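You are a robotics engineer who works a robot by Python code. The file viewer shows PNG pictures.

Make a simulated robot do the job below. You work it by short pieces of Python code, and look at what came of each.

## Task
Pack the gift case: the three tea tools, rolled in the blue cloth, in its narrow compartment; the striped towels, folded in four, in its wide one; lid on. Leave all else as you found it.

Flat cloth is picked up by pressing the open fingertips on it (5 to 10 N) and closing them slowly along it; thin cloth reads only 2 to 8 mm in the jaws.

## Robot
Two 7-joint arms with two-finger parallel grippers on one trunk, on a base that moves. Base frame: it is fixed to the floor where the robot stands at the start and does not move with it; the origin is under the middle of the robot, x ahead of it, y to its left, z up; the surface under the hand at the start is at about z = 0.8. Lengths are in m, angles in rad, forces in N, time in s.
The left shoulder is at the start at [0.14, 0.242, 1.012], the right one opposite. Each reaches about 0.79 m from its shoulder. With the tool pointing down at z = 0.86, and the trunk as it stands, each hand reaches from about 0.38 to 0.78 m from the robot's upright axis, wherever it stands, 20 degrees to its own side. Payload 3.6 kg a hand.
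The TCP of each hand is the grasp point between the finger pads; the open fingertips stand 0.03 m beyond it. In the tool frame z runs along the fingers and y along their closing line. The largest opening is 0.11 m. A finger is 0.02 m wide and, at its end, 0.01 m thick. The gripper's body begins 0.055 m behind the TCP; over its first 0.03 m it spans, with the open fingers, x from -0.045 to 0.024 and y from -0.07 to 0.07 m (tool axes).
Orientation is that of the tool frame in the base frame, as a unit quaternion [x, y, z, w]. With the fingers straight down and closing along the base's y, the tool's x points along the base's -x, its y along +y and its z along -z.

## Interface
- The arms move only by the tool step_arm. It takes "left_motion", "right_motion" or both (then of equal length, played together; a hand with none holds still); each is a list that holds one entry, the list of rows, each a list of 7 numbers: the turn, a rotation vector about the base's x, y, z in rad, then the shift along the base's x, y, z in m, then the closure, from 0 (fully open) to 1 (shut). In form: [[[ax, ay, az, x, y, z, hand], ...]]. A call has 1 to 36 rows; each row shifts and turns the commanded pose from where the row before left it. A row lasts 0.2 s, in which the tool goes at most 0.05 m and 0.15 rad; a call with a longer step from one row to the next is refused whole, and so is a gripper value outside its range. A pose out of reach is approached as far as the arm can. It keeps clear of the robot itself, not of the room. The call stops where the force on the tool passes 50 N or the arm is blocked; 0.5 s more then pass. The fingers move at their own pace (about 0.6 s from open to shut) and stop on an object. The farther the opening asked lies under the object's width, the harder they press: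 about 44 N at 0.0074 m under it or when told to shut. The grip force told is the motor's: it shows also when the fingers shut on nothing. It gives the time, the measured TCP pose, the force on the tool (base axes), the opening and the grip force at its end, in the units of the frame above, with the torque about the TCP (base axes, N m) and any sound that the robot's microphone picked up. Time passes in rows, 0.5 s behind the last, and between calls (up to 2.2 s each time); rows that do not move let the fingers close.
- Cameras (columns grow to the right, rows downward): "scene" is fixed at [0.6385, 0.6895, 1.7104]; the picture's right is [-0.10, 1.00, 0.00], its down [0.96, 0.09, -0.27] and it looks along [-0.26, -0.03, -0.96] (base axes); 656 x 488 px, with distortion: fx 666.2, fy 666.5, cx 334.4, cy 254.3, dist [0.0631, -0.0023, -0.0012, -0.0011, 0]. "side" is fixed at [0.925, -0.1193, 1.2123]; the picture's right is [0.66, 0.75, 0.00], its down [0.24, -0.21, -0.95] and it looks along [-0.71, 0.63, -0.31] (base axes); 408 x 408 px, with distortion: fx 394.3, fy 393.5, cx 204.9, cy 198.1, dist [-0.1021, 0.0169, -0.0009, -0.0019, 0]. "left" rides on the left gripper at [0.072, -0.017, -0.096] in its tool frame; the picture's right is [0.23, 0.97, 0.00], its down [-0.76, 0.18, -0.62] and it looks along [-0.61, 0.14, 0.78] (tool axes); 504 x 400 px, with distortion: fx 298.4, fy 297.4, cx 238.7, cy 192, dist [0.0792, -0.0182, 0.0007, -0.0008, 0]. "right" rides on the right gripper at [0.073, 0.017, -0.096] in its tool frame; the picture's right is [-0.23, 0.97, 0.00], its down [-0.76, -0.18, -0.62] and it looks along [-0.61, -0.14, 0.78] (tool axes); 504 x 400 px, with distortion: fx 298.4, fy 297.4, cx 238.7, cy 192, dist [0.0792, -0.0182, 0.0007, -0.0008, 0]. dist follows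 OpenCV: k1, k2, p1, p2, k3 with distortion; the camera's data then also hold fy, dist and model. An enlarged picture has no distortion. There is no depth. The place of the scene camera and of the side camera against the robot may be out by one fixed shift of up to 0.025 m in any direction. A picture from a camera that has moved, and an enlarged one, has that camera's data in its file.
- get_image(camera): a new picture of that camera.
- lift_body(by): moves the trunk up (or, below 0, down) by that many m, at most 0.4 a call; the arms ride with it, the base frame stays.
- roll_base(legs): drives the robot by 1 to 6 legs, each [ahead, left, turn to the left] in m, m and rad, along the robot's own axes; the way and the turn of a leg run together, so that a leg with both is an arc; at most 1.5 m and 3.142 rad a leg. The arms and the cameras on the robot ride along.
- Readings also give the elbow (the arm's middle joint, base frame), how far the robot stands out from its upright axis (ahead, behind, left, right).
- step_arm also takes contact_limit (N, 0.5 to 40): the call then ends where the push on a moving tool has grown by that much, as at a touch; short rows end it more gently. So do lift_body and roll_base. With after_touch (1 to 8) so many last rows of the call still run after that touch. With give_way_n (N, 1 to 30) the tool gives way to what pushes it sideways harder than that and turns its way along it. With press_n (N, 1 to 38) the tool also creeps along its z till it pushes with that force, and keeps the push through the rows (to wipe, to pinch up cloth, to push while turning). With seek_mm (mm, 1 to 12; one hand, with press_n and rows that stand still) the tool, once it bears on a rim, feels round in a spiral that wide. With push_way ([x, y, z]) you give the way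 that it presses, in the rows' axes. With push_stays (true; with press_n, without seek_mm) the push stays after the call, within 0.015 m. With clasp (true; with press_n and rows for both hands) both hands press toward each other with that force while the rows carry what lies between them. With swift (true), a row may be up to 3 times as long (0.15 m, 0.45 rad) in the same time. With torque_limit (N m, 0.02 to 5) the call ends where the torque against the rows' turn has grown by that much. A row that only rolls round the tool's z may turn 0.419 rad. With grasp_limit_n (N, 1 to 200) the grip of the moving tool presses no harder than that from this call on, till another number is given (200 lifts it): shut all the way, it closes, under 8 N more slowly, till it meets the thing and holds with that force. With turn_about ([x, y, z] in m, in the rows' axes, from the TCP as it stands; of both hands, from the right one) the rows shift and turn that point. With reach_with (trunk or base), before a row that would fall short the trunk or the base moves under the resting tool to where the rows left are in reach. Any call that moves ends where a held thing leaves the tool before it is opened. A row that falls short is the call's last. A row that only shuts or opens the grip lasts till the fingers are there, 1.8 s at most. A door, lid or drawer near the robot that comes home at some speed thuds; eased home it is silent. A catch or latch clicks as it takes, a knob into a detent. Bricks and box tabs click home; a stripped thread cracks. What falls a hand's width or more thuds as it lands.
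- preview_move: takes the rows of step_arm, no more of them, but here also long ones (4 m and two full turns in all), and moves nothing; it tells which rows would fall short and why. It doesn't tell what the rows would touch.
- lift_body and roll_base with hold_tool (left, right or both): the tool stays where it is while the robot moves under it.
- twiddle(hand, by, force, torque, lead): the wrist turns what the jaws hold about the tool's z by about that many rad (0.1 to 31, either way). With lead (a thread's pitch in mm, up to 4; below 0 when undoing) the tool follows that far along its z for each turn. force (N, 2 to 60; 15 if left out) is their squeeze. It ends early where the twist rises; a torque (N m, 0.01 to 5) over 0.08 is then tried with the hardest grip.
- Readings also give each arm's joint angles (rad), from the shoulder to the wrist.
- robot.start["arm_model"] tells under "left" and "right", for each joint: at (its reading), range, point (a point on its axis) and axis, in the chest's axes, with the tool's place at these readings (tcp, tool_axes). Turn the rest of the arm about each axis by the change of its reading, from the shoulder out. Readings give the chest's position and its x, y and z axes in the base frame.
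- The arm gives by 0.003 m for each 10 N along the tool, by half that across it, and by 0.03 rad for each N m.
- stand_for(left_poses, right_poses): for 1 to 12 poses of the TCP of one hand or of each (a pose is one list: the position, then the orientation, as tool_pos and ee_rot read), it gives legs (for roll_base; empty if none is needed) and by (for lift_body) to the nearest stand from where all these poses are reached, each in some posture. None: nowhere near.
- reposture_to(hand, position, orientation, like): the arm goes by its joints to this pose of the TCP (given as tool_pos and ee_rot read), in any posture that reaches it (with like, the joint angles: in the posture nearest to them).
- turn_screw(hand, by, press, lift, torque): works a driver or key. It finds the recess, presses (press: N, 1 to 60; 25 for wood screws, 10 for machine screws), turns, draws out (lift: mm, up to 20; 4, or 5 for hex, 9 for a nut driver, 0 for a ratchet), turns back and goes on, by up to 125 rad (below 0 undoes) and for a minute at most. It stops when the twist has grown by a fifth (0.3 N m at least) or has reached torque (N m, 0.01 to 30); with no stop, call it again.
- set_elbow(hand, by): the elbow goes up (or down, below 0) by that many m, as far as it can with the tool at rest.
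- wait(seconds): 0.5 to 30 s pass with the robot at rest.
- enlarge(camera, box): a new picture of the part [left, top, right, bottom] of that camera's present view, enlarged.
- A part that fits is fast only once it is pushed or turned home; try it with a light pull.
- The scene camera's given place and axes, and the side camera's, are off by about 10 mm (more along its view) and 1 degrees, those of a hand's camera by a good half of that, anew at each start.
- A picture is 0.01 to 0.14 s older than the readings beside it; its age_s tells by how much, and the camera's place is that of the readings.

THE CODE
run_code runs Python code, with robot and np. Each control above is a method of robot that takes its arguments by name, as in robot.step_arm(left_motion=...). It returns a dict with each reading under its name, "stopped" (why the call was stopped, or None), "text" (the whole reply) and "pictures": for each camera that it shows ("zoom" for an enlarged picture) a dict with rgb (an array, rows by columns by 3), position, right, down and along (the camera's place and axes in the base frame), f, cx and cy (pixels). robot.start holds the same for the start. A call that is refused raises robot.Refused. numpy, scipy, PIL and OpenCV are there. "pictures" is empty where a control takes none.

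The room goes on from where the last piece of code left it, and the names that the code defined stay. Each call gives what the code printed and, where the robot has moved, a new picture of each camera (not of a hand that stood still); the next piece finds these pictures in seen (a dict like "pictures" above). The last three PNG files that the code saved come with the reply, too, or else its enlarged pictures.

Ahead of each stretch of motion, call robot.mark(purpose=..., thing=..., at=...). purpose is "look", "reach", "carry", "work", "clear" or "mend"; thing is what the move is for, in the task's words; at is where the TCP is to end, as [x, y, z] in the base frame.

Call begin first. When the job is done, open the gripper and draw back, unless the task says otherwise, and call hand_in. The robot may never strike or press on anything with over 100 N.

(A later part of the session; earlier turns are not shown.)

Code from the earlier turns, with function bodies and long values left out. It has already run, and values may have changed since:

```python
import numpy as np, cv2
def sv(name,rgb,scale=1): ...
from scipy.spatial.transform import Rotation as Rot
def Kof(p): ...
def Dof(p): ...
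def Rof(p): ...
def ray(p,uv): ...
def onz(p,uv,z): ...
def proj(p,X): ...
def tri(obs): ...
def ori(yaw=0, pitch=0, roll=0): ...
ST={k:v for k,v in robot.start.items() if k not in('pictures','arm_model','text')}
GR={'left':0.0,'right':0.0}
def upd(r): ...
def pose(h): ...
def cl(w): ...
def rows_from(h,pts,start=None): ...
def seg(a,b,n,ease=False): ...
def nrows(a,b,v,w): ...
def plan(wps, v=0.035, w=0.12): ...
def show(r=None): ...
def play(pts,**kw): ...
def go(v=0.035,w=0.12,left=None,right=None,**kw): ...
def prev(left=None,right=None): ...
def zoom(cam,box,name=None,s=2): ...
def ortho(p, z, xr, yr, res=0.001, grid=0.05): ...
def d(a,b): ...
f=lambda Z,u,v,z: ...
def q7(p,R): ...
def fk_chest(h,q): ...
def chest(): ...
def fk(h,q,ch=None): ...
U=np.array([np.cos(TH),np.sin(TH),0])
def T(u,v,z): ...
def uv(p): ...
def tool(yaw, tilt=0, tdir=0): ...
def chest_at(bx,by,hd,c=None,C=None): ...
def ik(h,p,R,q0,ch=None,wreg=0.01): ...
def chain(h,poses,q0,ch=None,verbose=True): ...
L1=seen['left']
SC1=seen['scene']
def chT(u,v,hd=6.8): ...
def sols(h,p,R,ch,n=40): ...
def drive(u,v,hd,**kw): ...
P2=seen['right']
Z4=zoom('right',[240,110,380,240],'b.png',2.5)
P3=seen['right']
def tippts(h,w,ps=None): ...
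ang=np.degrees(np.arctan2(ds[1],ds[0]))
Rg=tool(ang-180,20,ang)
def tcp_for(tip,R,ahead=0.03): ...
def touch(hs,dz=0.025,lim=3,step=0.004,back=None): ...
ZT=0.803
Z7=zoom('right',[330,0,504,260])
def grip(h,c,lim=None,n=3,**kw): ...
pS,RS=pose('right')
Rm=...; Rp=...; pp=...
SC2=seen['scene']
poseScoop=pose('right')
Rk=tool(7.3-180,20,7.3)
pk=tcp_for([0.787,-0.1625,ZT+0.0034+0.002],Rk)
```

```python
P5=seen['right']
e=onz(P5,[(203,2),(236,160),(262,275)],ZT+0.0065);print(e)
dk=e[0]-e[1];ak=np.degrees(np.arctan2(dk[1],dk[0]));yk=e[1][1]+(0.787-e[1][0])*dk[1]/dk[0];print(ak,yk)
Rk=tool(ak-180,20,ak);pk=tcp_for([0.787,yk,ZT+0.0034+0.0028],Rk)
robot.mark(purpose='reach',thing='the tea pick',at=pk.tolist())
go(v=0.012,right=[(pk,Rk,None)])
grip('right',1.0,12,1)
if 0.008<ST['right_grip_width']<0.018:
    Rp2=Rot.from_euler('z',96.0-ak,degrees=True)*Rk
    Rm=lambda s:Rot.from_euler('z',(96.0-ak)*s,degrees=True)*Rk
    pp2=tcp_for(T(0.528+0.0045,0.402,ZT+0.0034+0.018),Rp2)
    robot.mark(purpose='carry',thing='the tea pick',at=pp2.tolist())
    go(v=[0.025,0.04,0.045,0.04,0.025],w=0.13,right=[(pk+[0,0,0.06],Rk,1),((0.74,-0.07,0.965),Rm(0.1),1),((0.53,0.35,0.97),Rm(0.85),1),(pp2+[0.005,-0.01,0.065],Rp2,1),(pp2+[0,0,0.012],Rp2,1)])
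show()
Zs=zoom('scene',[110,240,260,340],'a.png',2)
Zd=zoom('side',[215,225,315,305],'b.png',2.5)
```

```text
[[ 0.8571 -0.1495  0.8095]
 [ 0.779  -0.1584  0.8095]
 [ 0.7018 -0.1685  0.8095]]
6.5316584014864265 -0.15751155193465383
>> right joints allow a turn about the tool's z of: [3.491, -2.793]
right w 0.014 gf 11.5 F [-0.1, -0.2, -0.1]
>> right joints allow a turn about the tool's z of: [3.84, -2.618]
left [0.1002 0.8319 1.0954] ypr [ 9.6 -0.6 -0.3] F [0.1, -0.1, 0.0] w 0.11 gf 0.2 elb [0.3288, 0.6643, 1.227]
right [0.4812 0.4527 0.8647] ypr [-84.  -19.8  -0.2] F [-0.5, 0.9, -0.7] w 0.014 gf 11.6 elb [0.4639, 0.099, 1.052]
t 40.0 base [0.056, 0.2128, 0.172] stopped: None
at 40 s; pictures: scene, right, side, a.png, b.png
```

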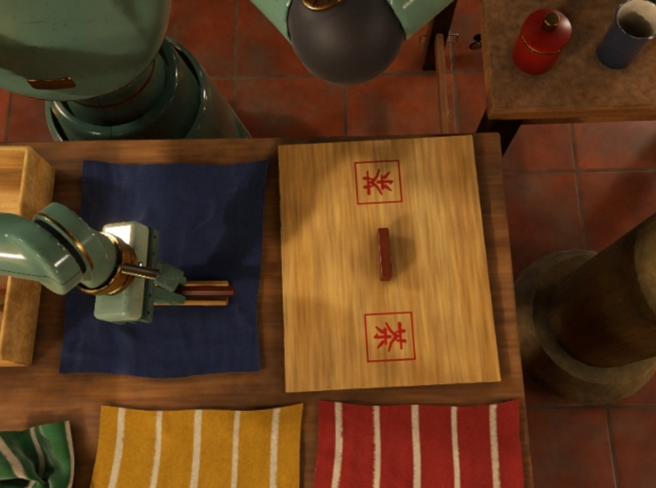

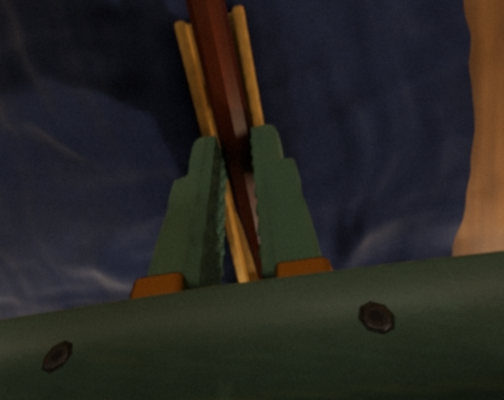

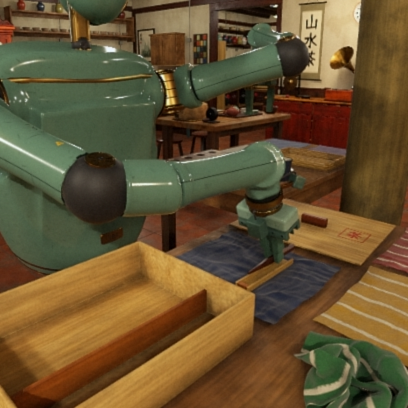

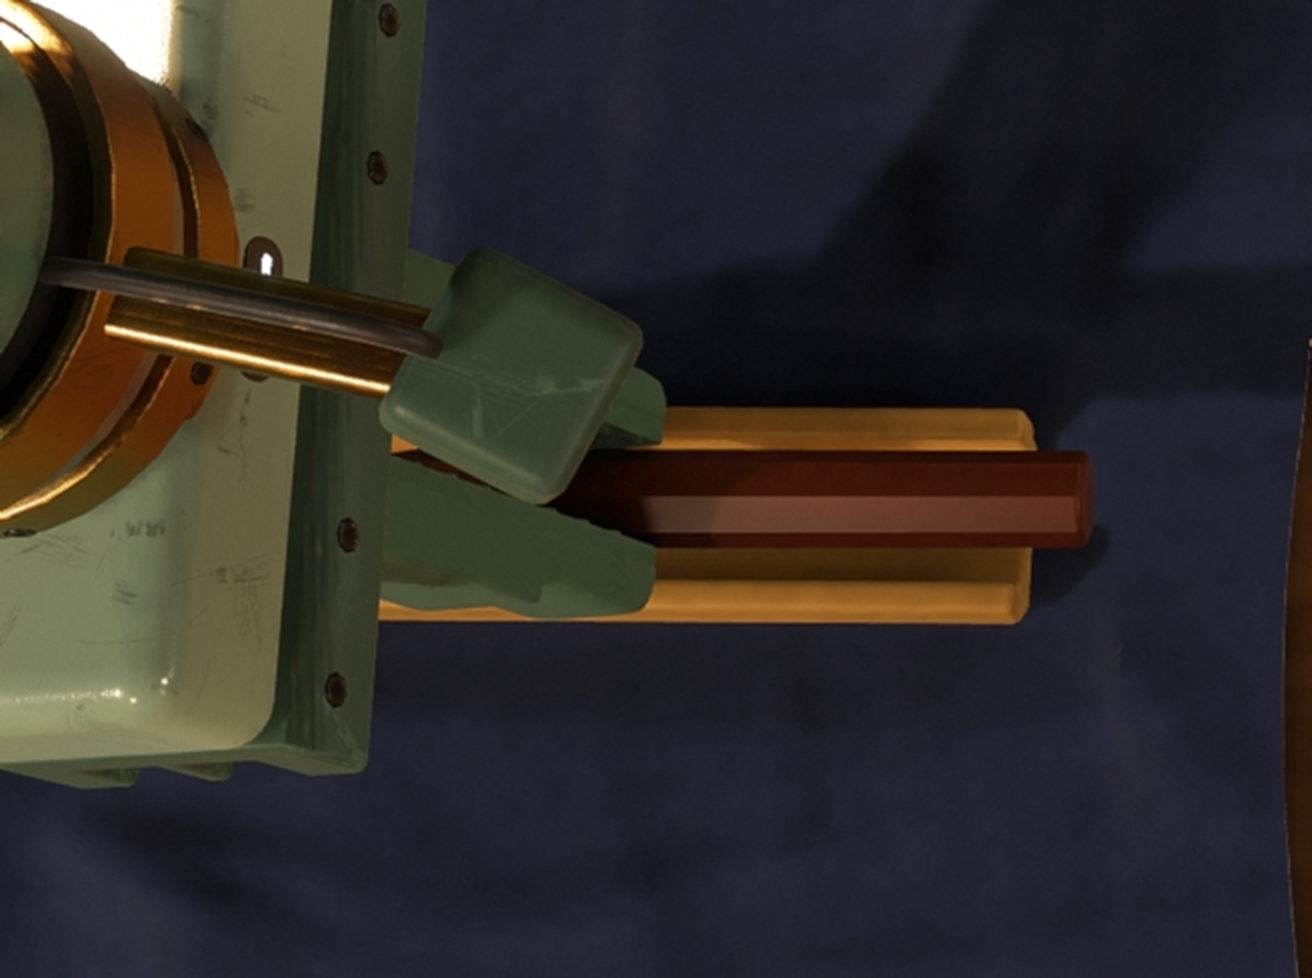

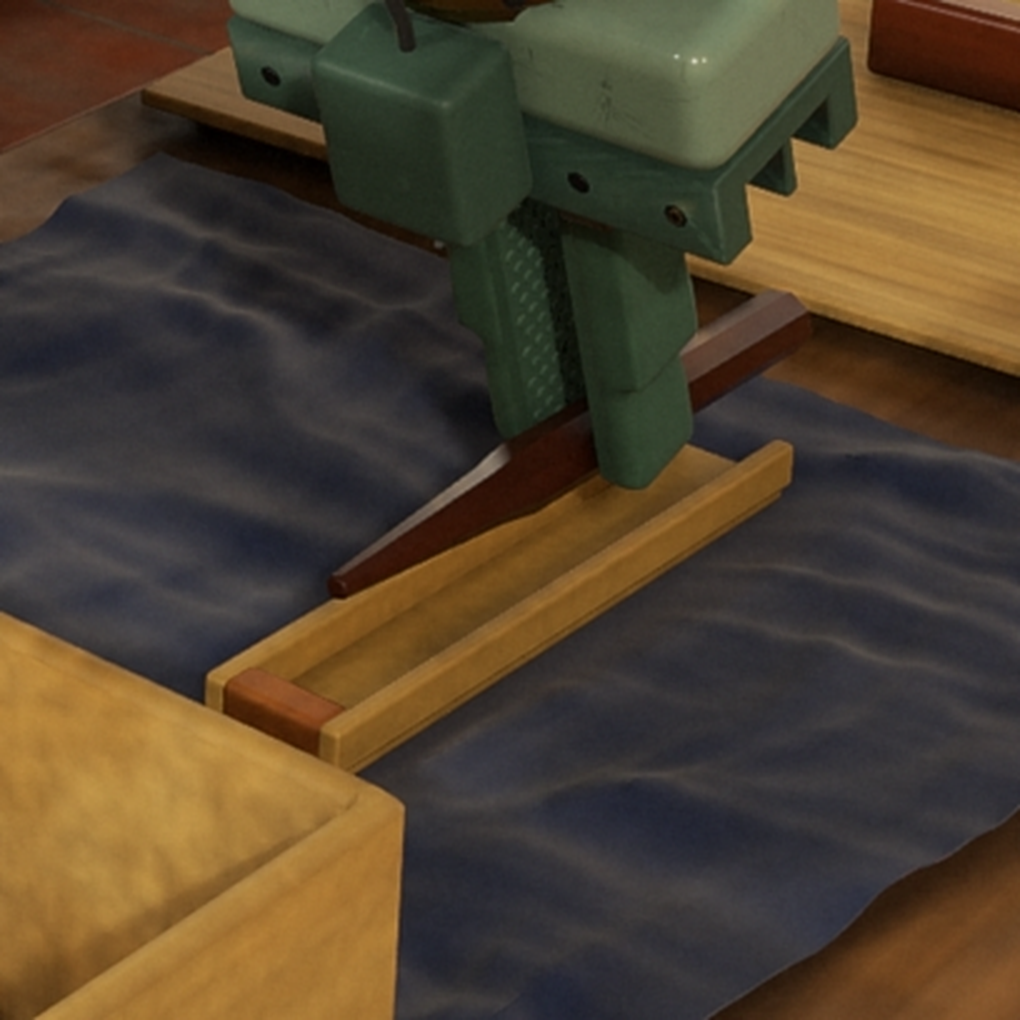

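```python
r=touch(['right'],0.018,2.0,0.003,back=0.001);show()
pq=pose('right')[0]
robot.mark(purpose='clear',thing='the tea pick',at=(pq+[0,0,0.06]).tolist())
grip('right',cl(0.028),n=1)
Rb=tool(7.3-180,4,7.3);pb=tcp_for([0.471,-0.168,ZT+0.0035],Rb)
robot.mark(purpose='reach',thing='the tea brush',at=pb.tolist())
w=[(pq+[0,-0.005,0.07],Rp2,None),((0.49,0.33,0.98),tool(-96,15,84),None),((0.49,-0.08,0.98),tool(-162,6,18),None),(pb+[0,-0.002,0.085],Rb,cl(0.04)),(pb+[0,0,0.04],Rb,cl(0.04))]
prev(right=w+[(pb,Rb,0.5),(pb+[0,0,0.12],Rb,0.5),((0.49,0.4,0.97),tool(-84,4,96),0.5),((0.475,0.46,0.85),tool(-84,4,96),0.5)])
go(v=[0.03,0.045,0.045,0.04,0.025],w=0.14,right=w)
show()
Zs=zoom('scene',[95,240,255,340],'a.png',2)
Zd=zoom('side',[215,225,315,305],'b.png',2.5)
```

```text
touch: stopped in row 7 (right hand): the force on the tool changed by as much as was asked; the commanded pose now lies on the row's line, as far along as the tool got
left [0.1    0.8317 1.0954] ypr [ 9.6 -0.6 -0.3] F [-0.2, -0.1, -0.1] w 0.11 gf 0.0 elb [0.3288, 0.6643, 1.227]
right [0.4817 0.4527 0.849 ] ypr [-84.1 -20.1  -0.1] F [-0.3, 1.0, 0.4] w 0.014 gf 11.1 elb [0.459, 0.1001, 1.039]
t 41.9 base [0.056, 0.2128, 0.172] stopped: stopped in row 7 (right hand): the force on the tool changed by as much as was asked; the commanded pose now lies on the row's line, as far along as the tool got
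right w 0.0281 gf 0.4 F [-0.1, 1.2, -0.2]
every row is in reach
>> right joints allow a turn about the tool's z of: [2.793, -3.142]
left [0.1    0.8314 1.0957] ypr [ 9.6 -0.6 -0.3] F [0.2, 0.1, 0.0] w 0.11 gf 0.0 elb [0.3288, 0.6643, 1.227]
right [ 0.4683 -0.1684  0.8765] ypr [-172.6   -4.2    0.3] F [0.0, 0.2, -0.1] w 0.0402 gf 0.0 elb [0.222, -0.3199, 1.1492]
t 47.4 base [0.056, 0.2128, 0.172] stopped: None
at 47 s; pictures: scene, right, side, a.png, b.png
```

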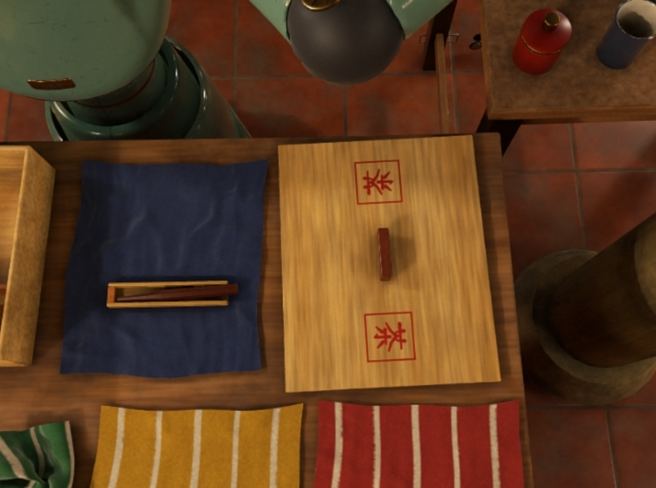

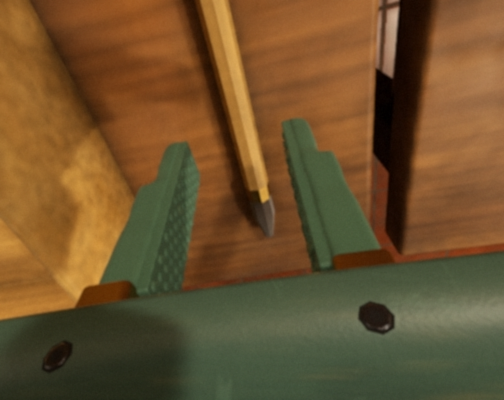

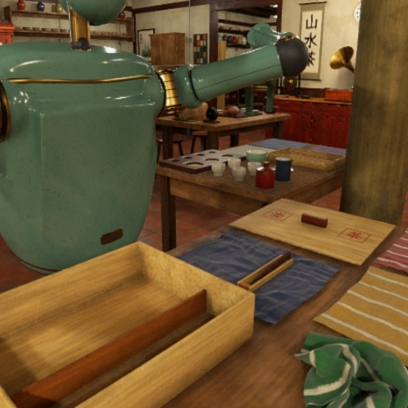

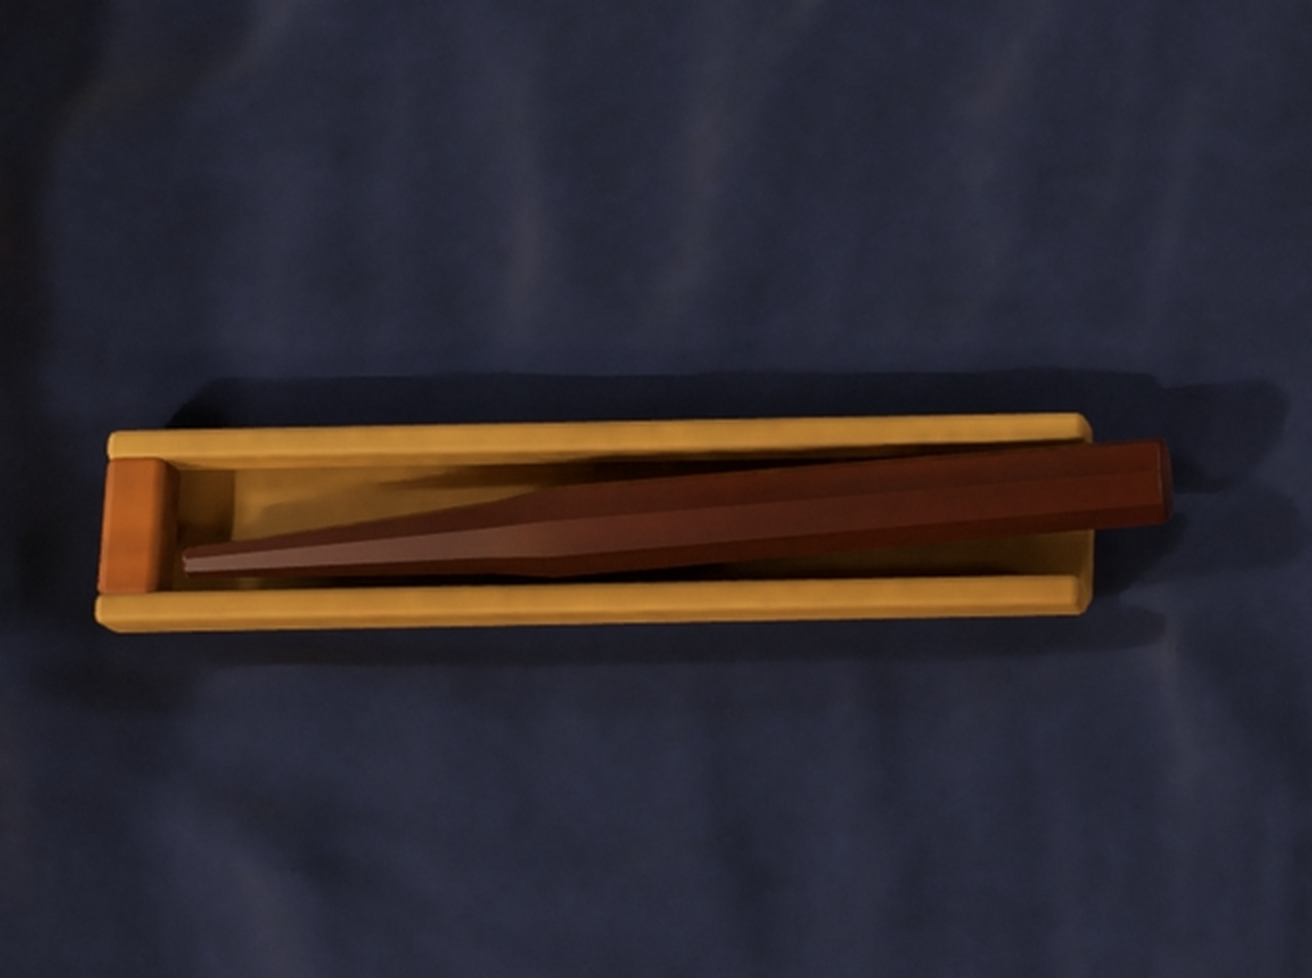

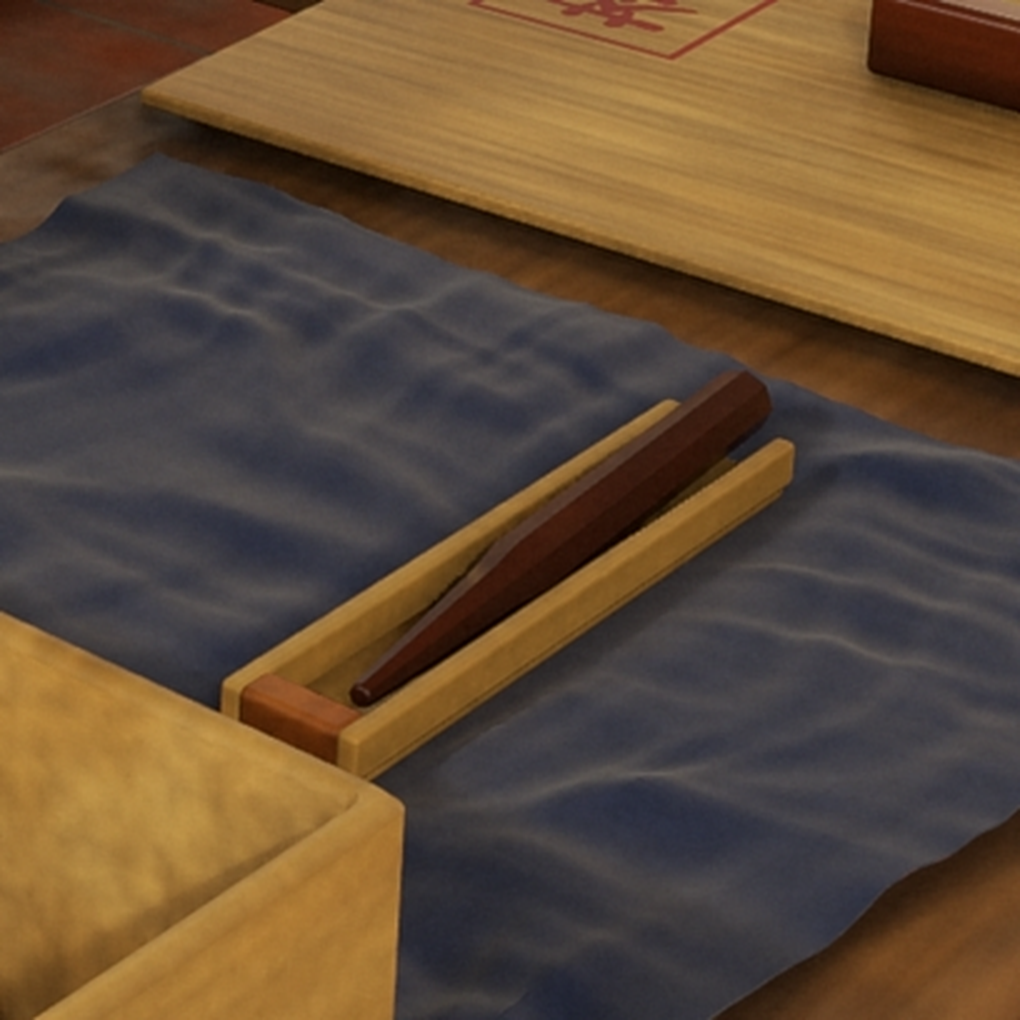

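```python
P6=seen['right']
e=onz(P6,[(214,2),(257,190),(270,236)],ZT+0.007);print(e)
dk=e[0]-e[1];ab=np.degrees(np.arctan2(dk[1],dk[0]));xb=e[2][0]+0.09;yb=e[1][1]+(xb-e[1][0])*dk[1]/dk[0];print(ab,xb,yb)
print('case wall foot',onz(P6,[(31,2),(100,130),(135,195)],ZT))
Rb=tool(ab-180,4,ab);pb=tcp_for([xb,yb,ZT+0.0045],Rb)
robot.mark(purpose='reach',thing='the tea brush',at=pb.tolist())
r=go(v=0.015,right=[(pb,Rb,None)]);show()
if not r['stopped'] and np.linalg.norm(ST['right_wrist_force'])<3:
  grip('right',1.0,12,1)
  if 0.008<ST['right_grip_width']<0.018:
    Rp3=Rot.from_euler('z',95.5-ab,degrees=True)*Rb
    Rm=lambda s:Rot.from_euler('z',(95.5-ab)*s,degrees=True)*Rb
    pp3=tcp_for(T(0.528-0.0045,0.382-0.078+0.012+0.088,ZT+0.021),Rp3)
    robot.mark(purpose='carry',thing='the tea brush',at=pp3.tolist())
    go(v=[0.025,0.04,0.045,0.04,0.025],w=0.13,right=[(pb+[0,0,0.10],Rb,1),((0.48,-0.11,0.975),Rm(0.08),1),((0.485,0.36,0.975),Rm(0.85),1),(pp3+[0.002,-0.01,0.07],Rp3,1),(pp3+[0,0,0.012],Rp3,1)])
show()
Zs=zoom('scene',[95,240,255,340],'a.png',2)
Zd=zoom('side',[215,225,315,305],'b.png',2.5)
```

```text
[[ 0.5301 -0.1618  0.81  ]
 [ 0.4227 -0.175   0.81  ]
 [ 0.3799 -0.1819  0.81  ]]
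6.964466156838229 0.46991089107032047 -0.16919336257080744
case wall foot [[ 0.5368 -0.0742  0.803 ]
 [ 0.4714 -0.082   0.803 ]
 [ 0.4218 -0.0884  0.803 ]]
>> right joints allow a turn about the tool's z of: [2.793, -3.142]
left [0.1001 0.8315 1.0956] ypr [ 9.6 -0.6 -0.3] F [0.1, 0.1, -0.1] w 0.11 gf 0.0 elb [0.3288, 0.6643, 1.227]
right [ 0.4678 -0.169   0.837 ] ypr [-173.1   -4.     0.2] F [0.3, 0.3, -0.2] w 0.0402 gf 0.1 elb [0.234, -0.319, 1.1419]
t 48.4 base [0.056, 0.2128, 0.172] stopped: None
right w 0.0137 gf 11.2 F [-0.3, 0.0, 0.7]
>> right joints allow a turn about the tool's z of: [3.84, -2.443]
left [0.1002 0.8318 1.0954] ypr [ 9.6 -0.6 -0.3] F [0.1, 0.4, -0.1] w 0.11 gf 0.0 elb [0.3288, 0.6643, 1.227]
right [0.4722 0.4602 0.8648] ypr [-84.2  -3.9  -0.4] F [-0.2, -0.2, -0.4] w 0.0137 gf 10.5 elb [0.441, 0.1611, 1.0819]
t 55.7 base [0.056, 0.2128, 0.172] stopped: None
at 56 s; pictures: scene, right, side, a.png, b.png
```

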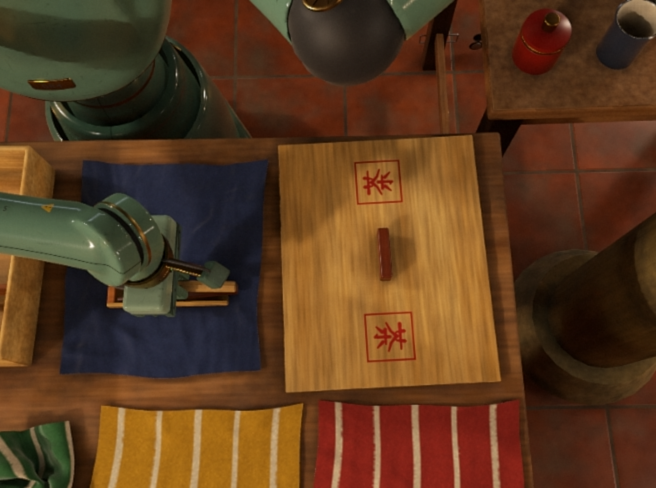

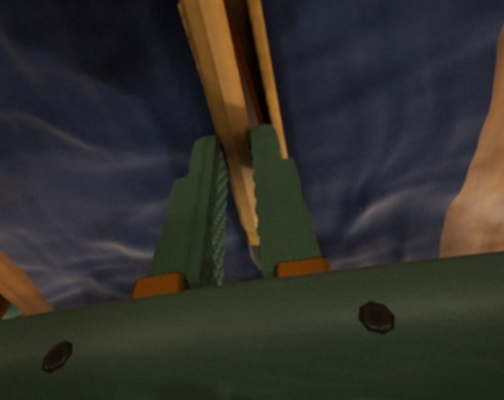

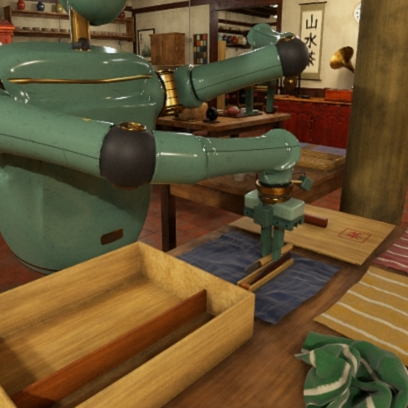

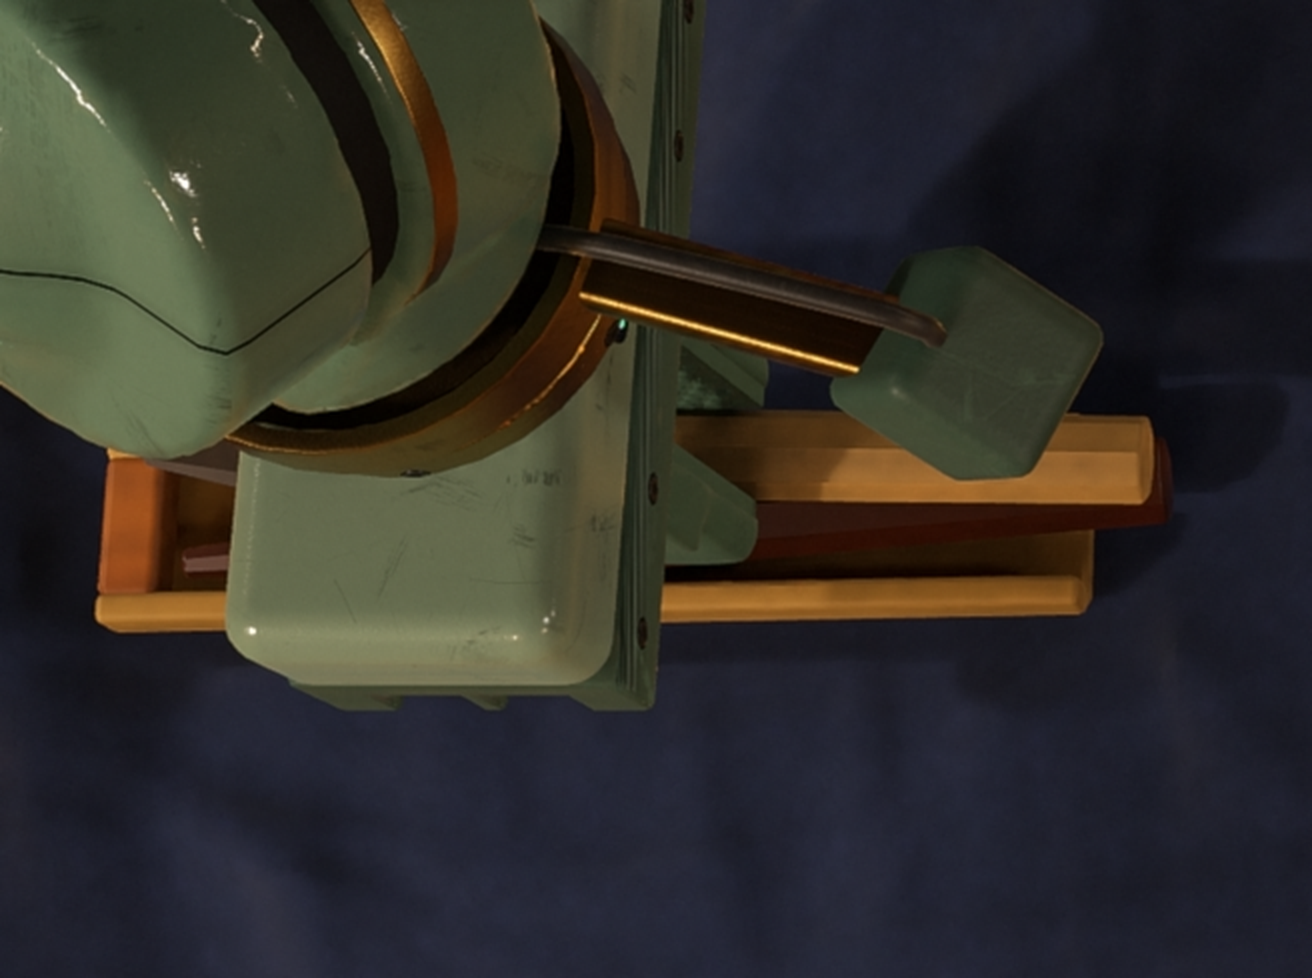

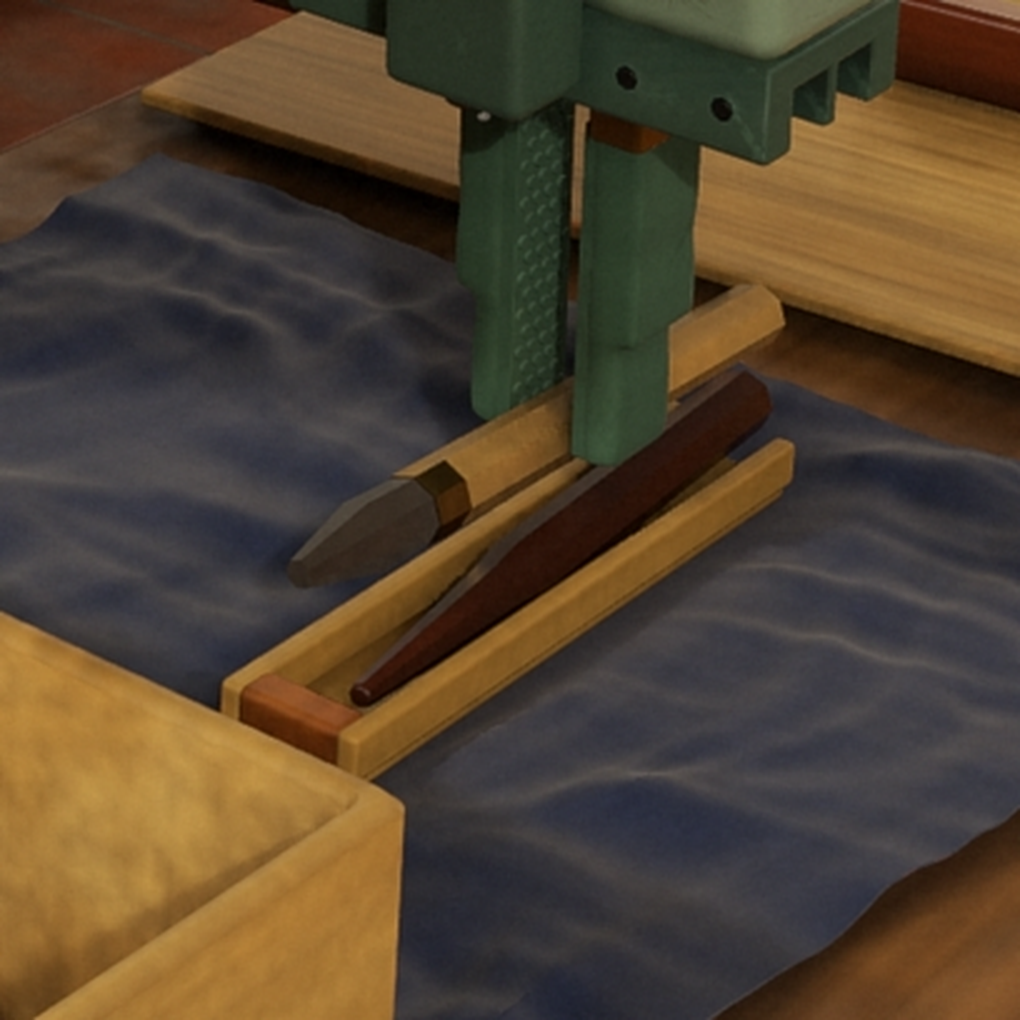

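```python
p,R=pose('right')
Rp3=Rot.from_euler('z',2.3,degrees=True)*R
go(v=0.01,right=[(p-U*0.002+[0,0,-0.005],Rp3,1)])
r=touch(['right'],0.016,3.0,0.002,back=0.0005);show()
Zs=zoom('scene',[95,240,255,340],'a.png',2)
Zd=zoom('side',[215,225,315,305],'b.png',2.5)
```

```text
>> right joints allow a turn about the tool's z of: [3.84, -2.443]
touch: None
left [0.1    0.8317 1.0954] ypr [ 9.6 -0.6 -0.3] F [0.1, 0.4, -0.2] w 0.11 gf 0.1 elb [0.3288, 0.6643, 1.227]
right [0.4703 0.4606 0.8547] ypr [-82.1  -3.8  -0.2] F [-0.5, 0.1, 1.0] w 0.0137 gf 10.5 elb [0.4391, 0.1619, 1.0781]
t 58.4 base [0.056, 0.2128, 0.172] stopped: None
at 58 s; pictures: scene, right, side, a.png, b.png
```

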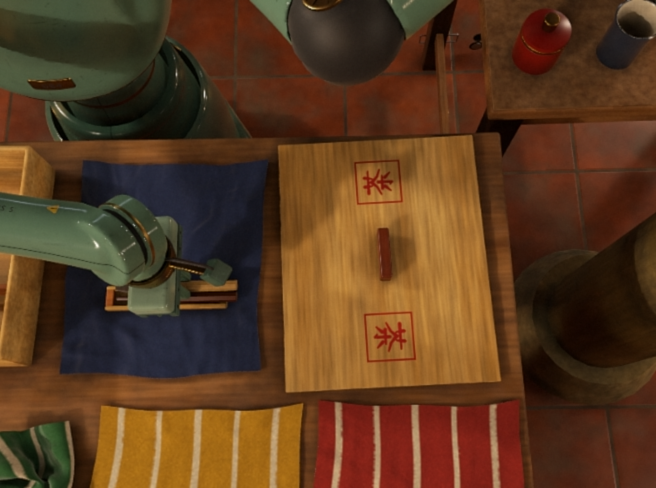

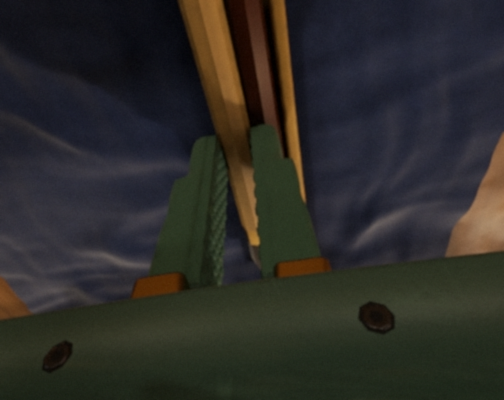

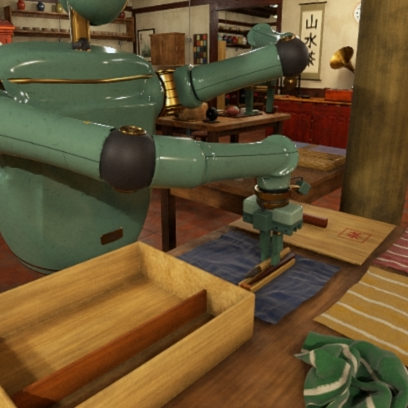

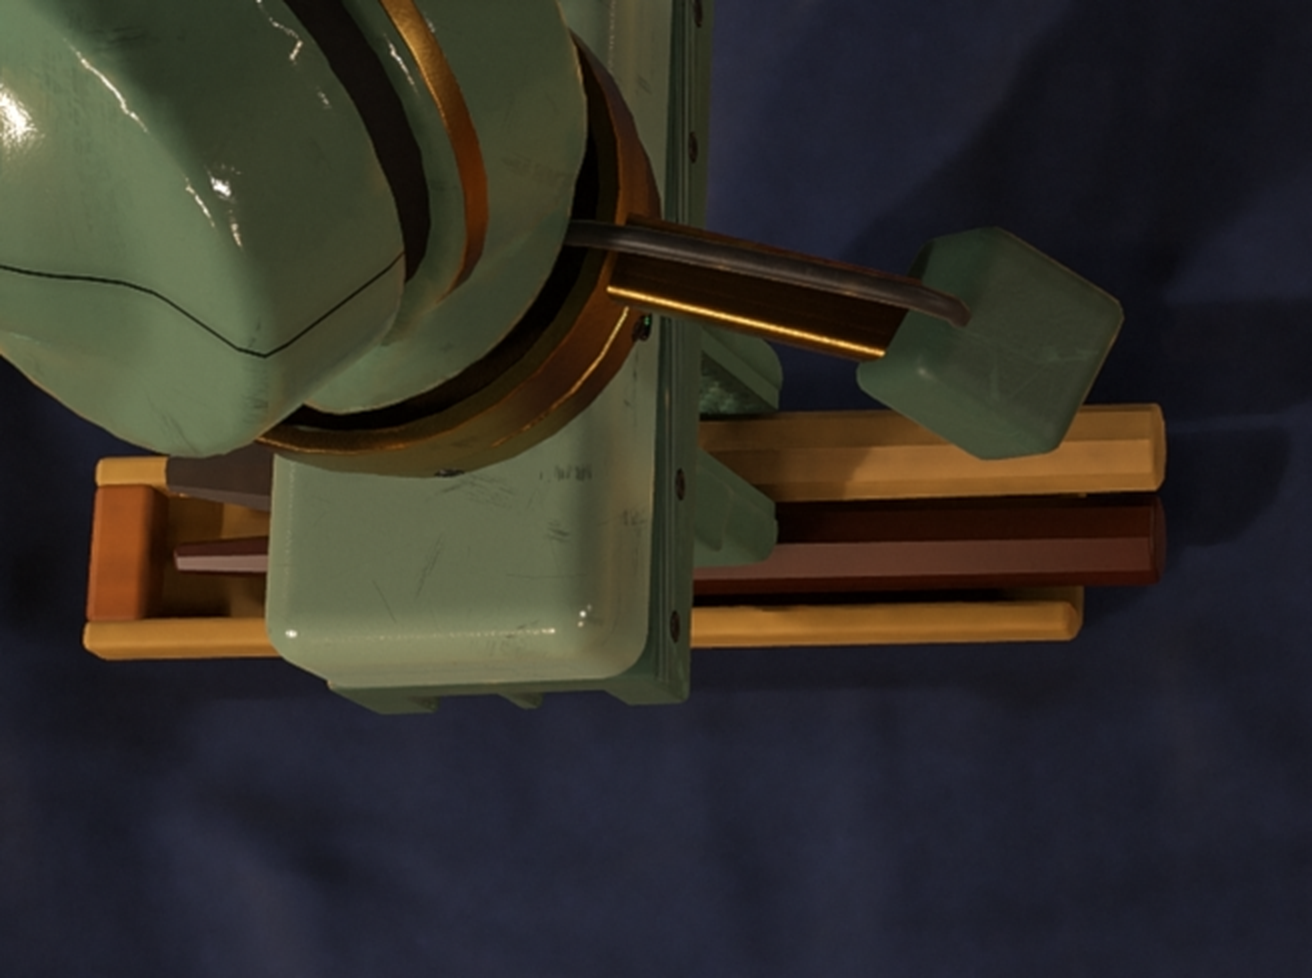

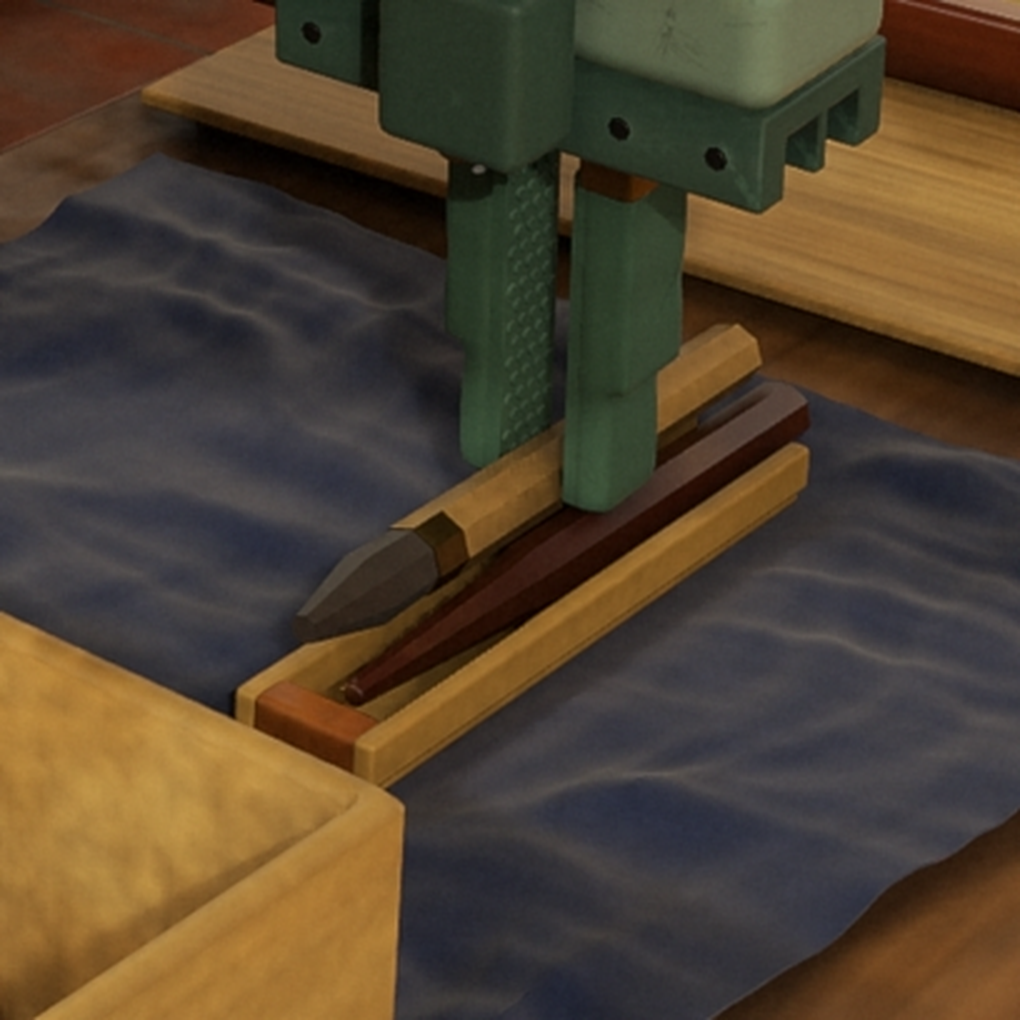

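```python
p,R=pose('right')
go(v=0.002,right=[(p+U*0.0045+[0,0,-0.0008],R,1)]);show()
pq=pose('right')[0]
robot.mark(purpose='clear',thing='the tea brush',at=(pq+[0,0,0.07]).tolist())
grip('right',cl(0.024),n=1)
go(v=0.025,right=[(pq+[0,0,0.075],R,None)])
show()
Zs=zoom('scene',[95,240,255,340],'a.png',2)
Zd=zoom('side',[215,225,315,305],'b.png',2.5)
```

```text
>> right joints allow a turn about the tool's z of: [3.84, -2.443]
left [0.1    0.8317 1.0954] ypr [ 9.6 -0.6 -0.3] F [0.0, 0.4, -0.1] w 0.11 gf 0.1 elb [0.3288, 0.6643, 1.227]
right [0.4748 0.4614 0.8535] ypr [-82.1  -3.8  -0.2] F [-0.5, 0.2, 0.9] w 0.0137 gf 10.9 elb [0.4378, 0.1641, 1.077]
t 59.6 base [0.056, 0.2128, 0.172] stopped: None
right w 0.0234 gf 0.1 F [-0.6, 0.2, 1.1]
>> right joints allow a turn about the tool's z of: [4.014, -2.269]
left [0.1002 0.8318 1.0953] ypr [ 9.6 -0.6 -0.3] F [0.1, 0.2, 0.0] w 0.11 gf 0.1 elb [0.3288, 0.6643, 1.227]
right [0.4747 0.4618 0.9286] ypr [-82.1  -3.8  -0.2] F [-0.2, 0.0, -0.3] w 0.0238 gf 0.1 elb [0.4462, 0.1609, 1.1239]
t 61.4 base [0.056, 0.2128, 0.172] stopped: None
at 61 s; pictures: scene, right, side, a.png, b.png
```

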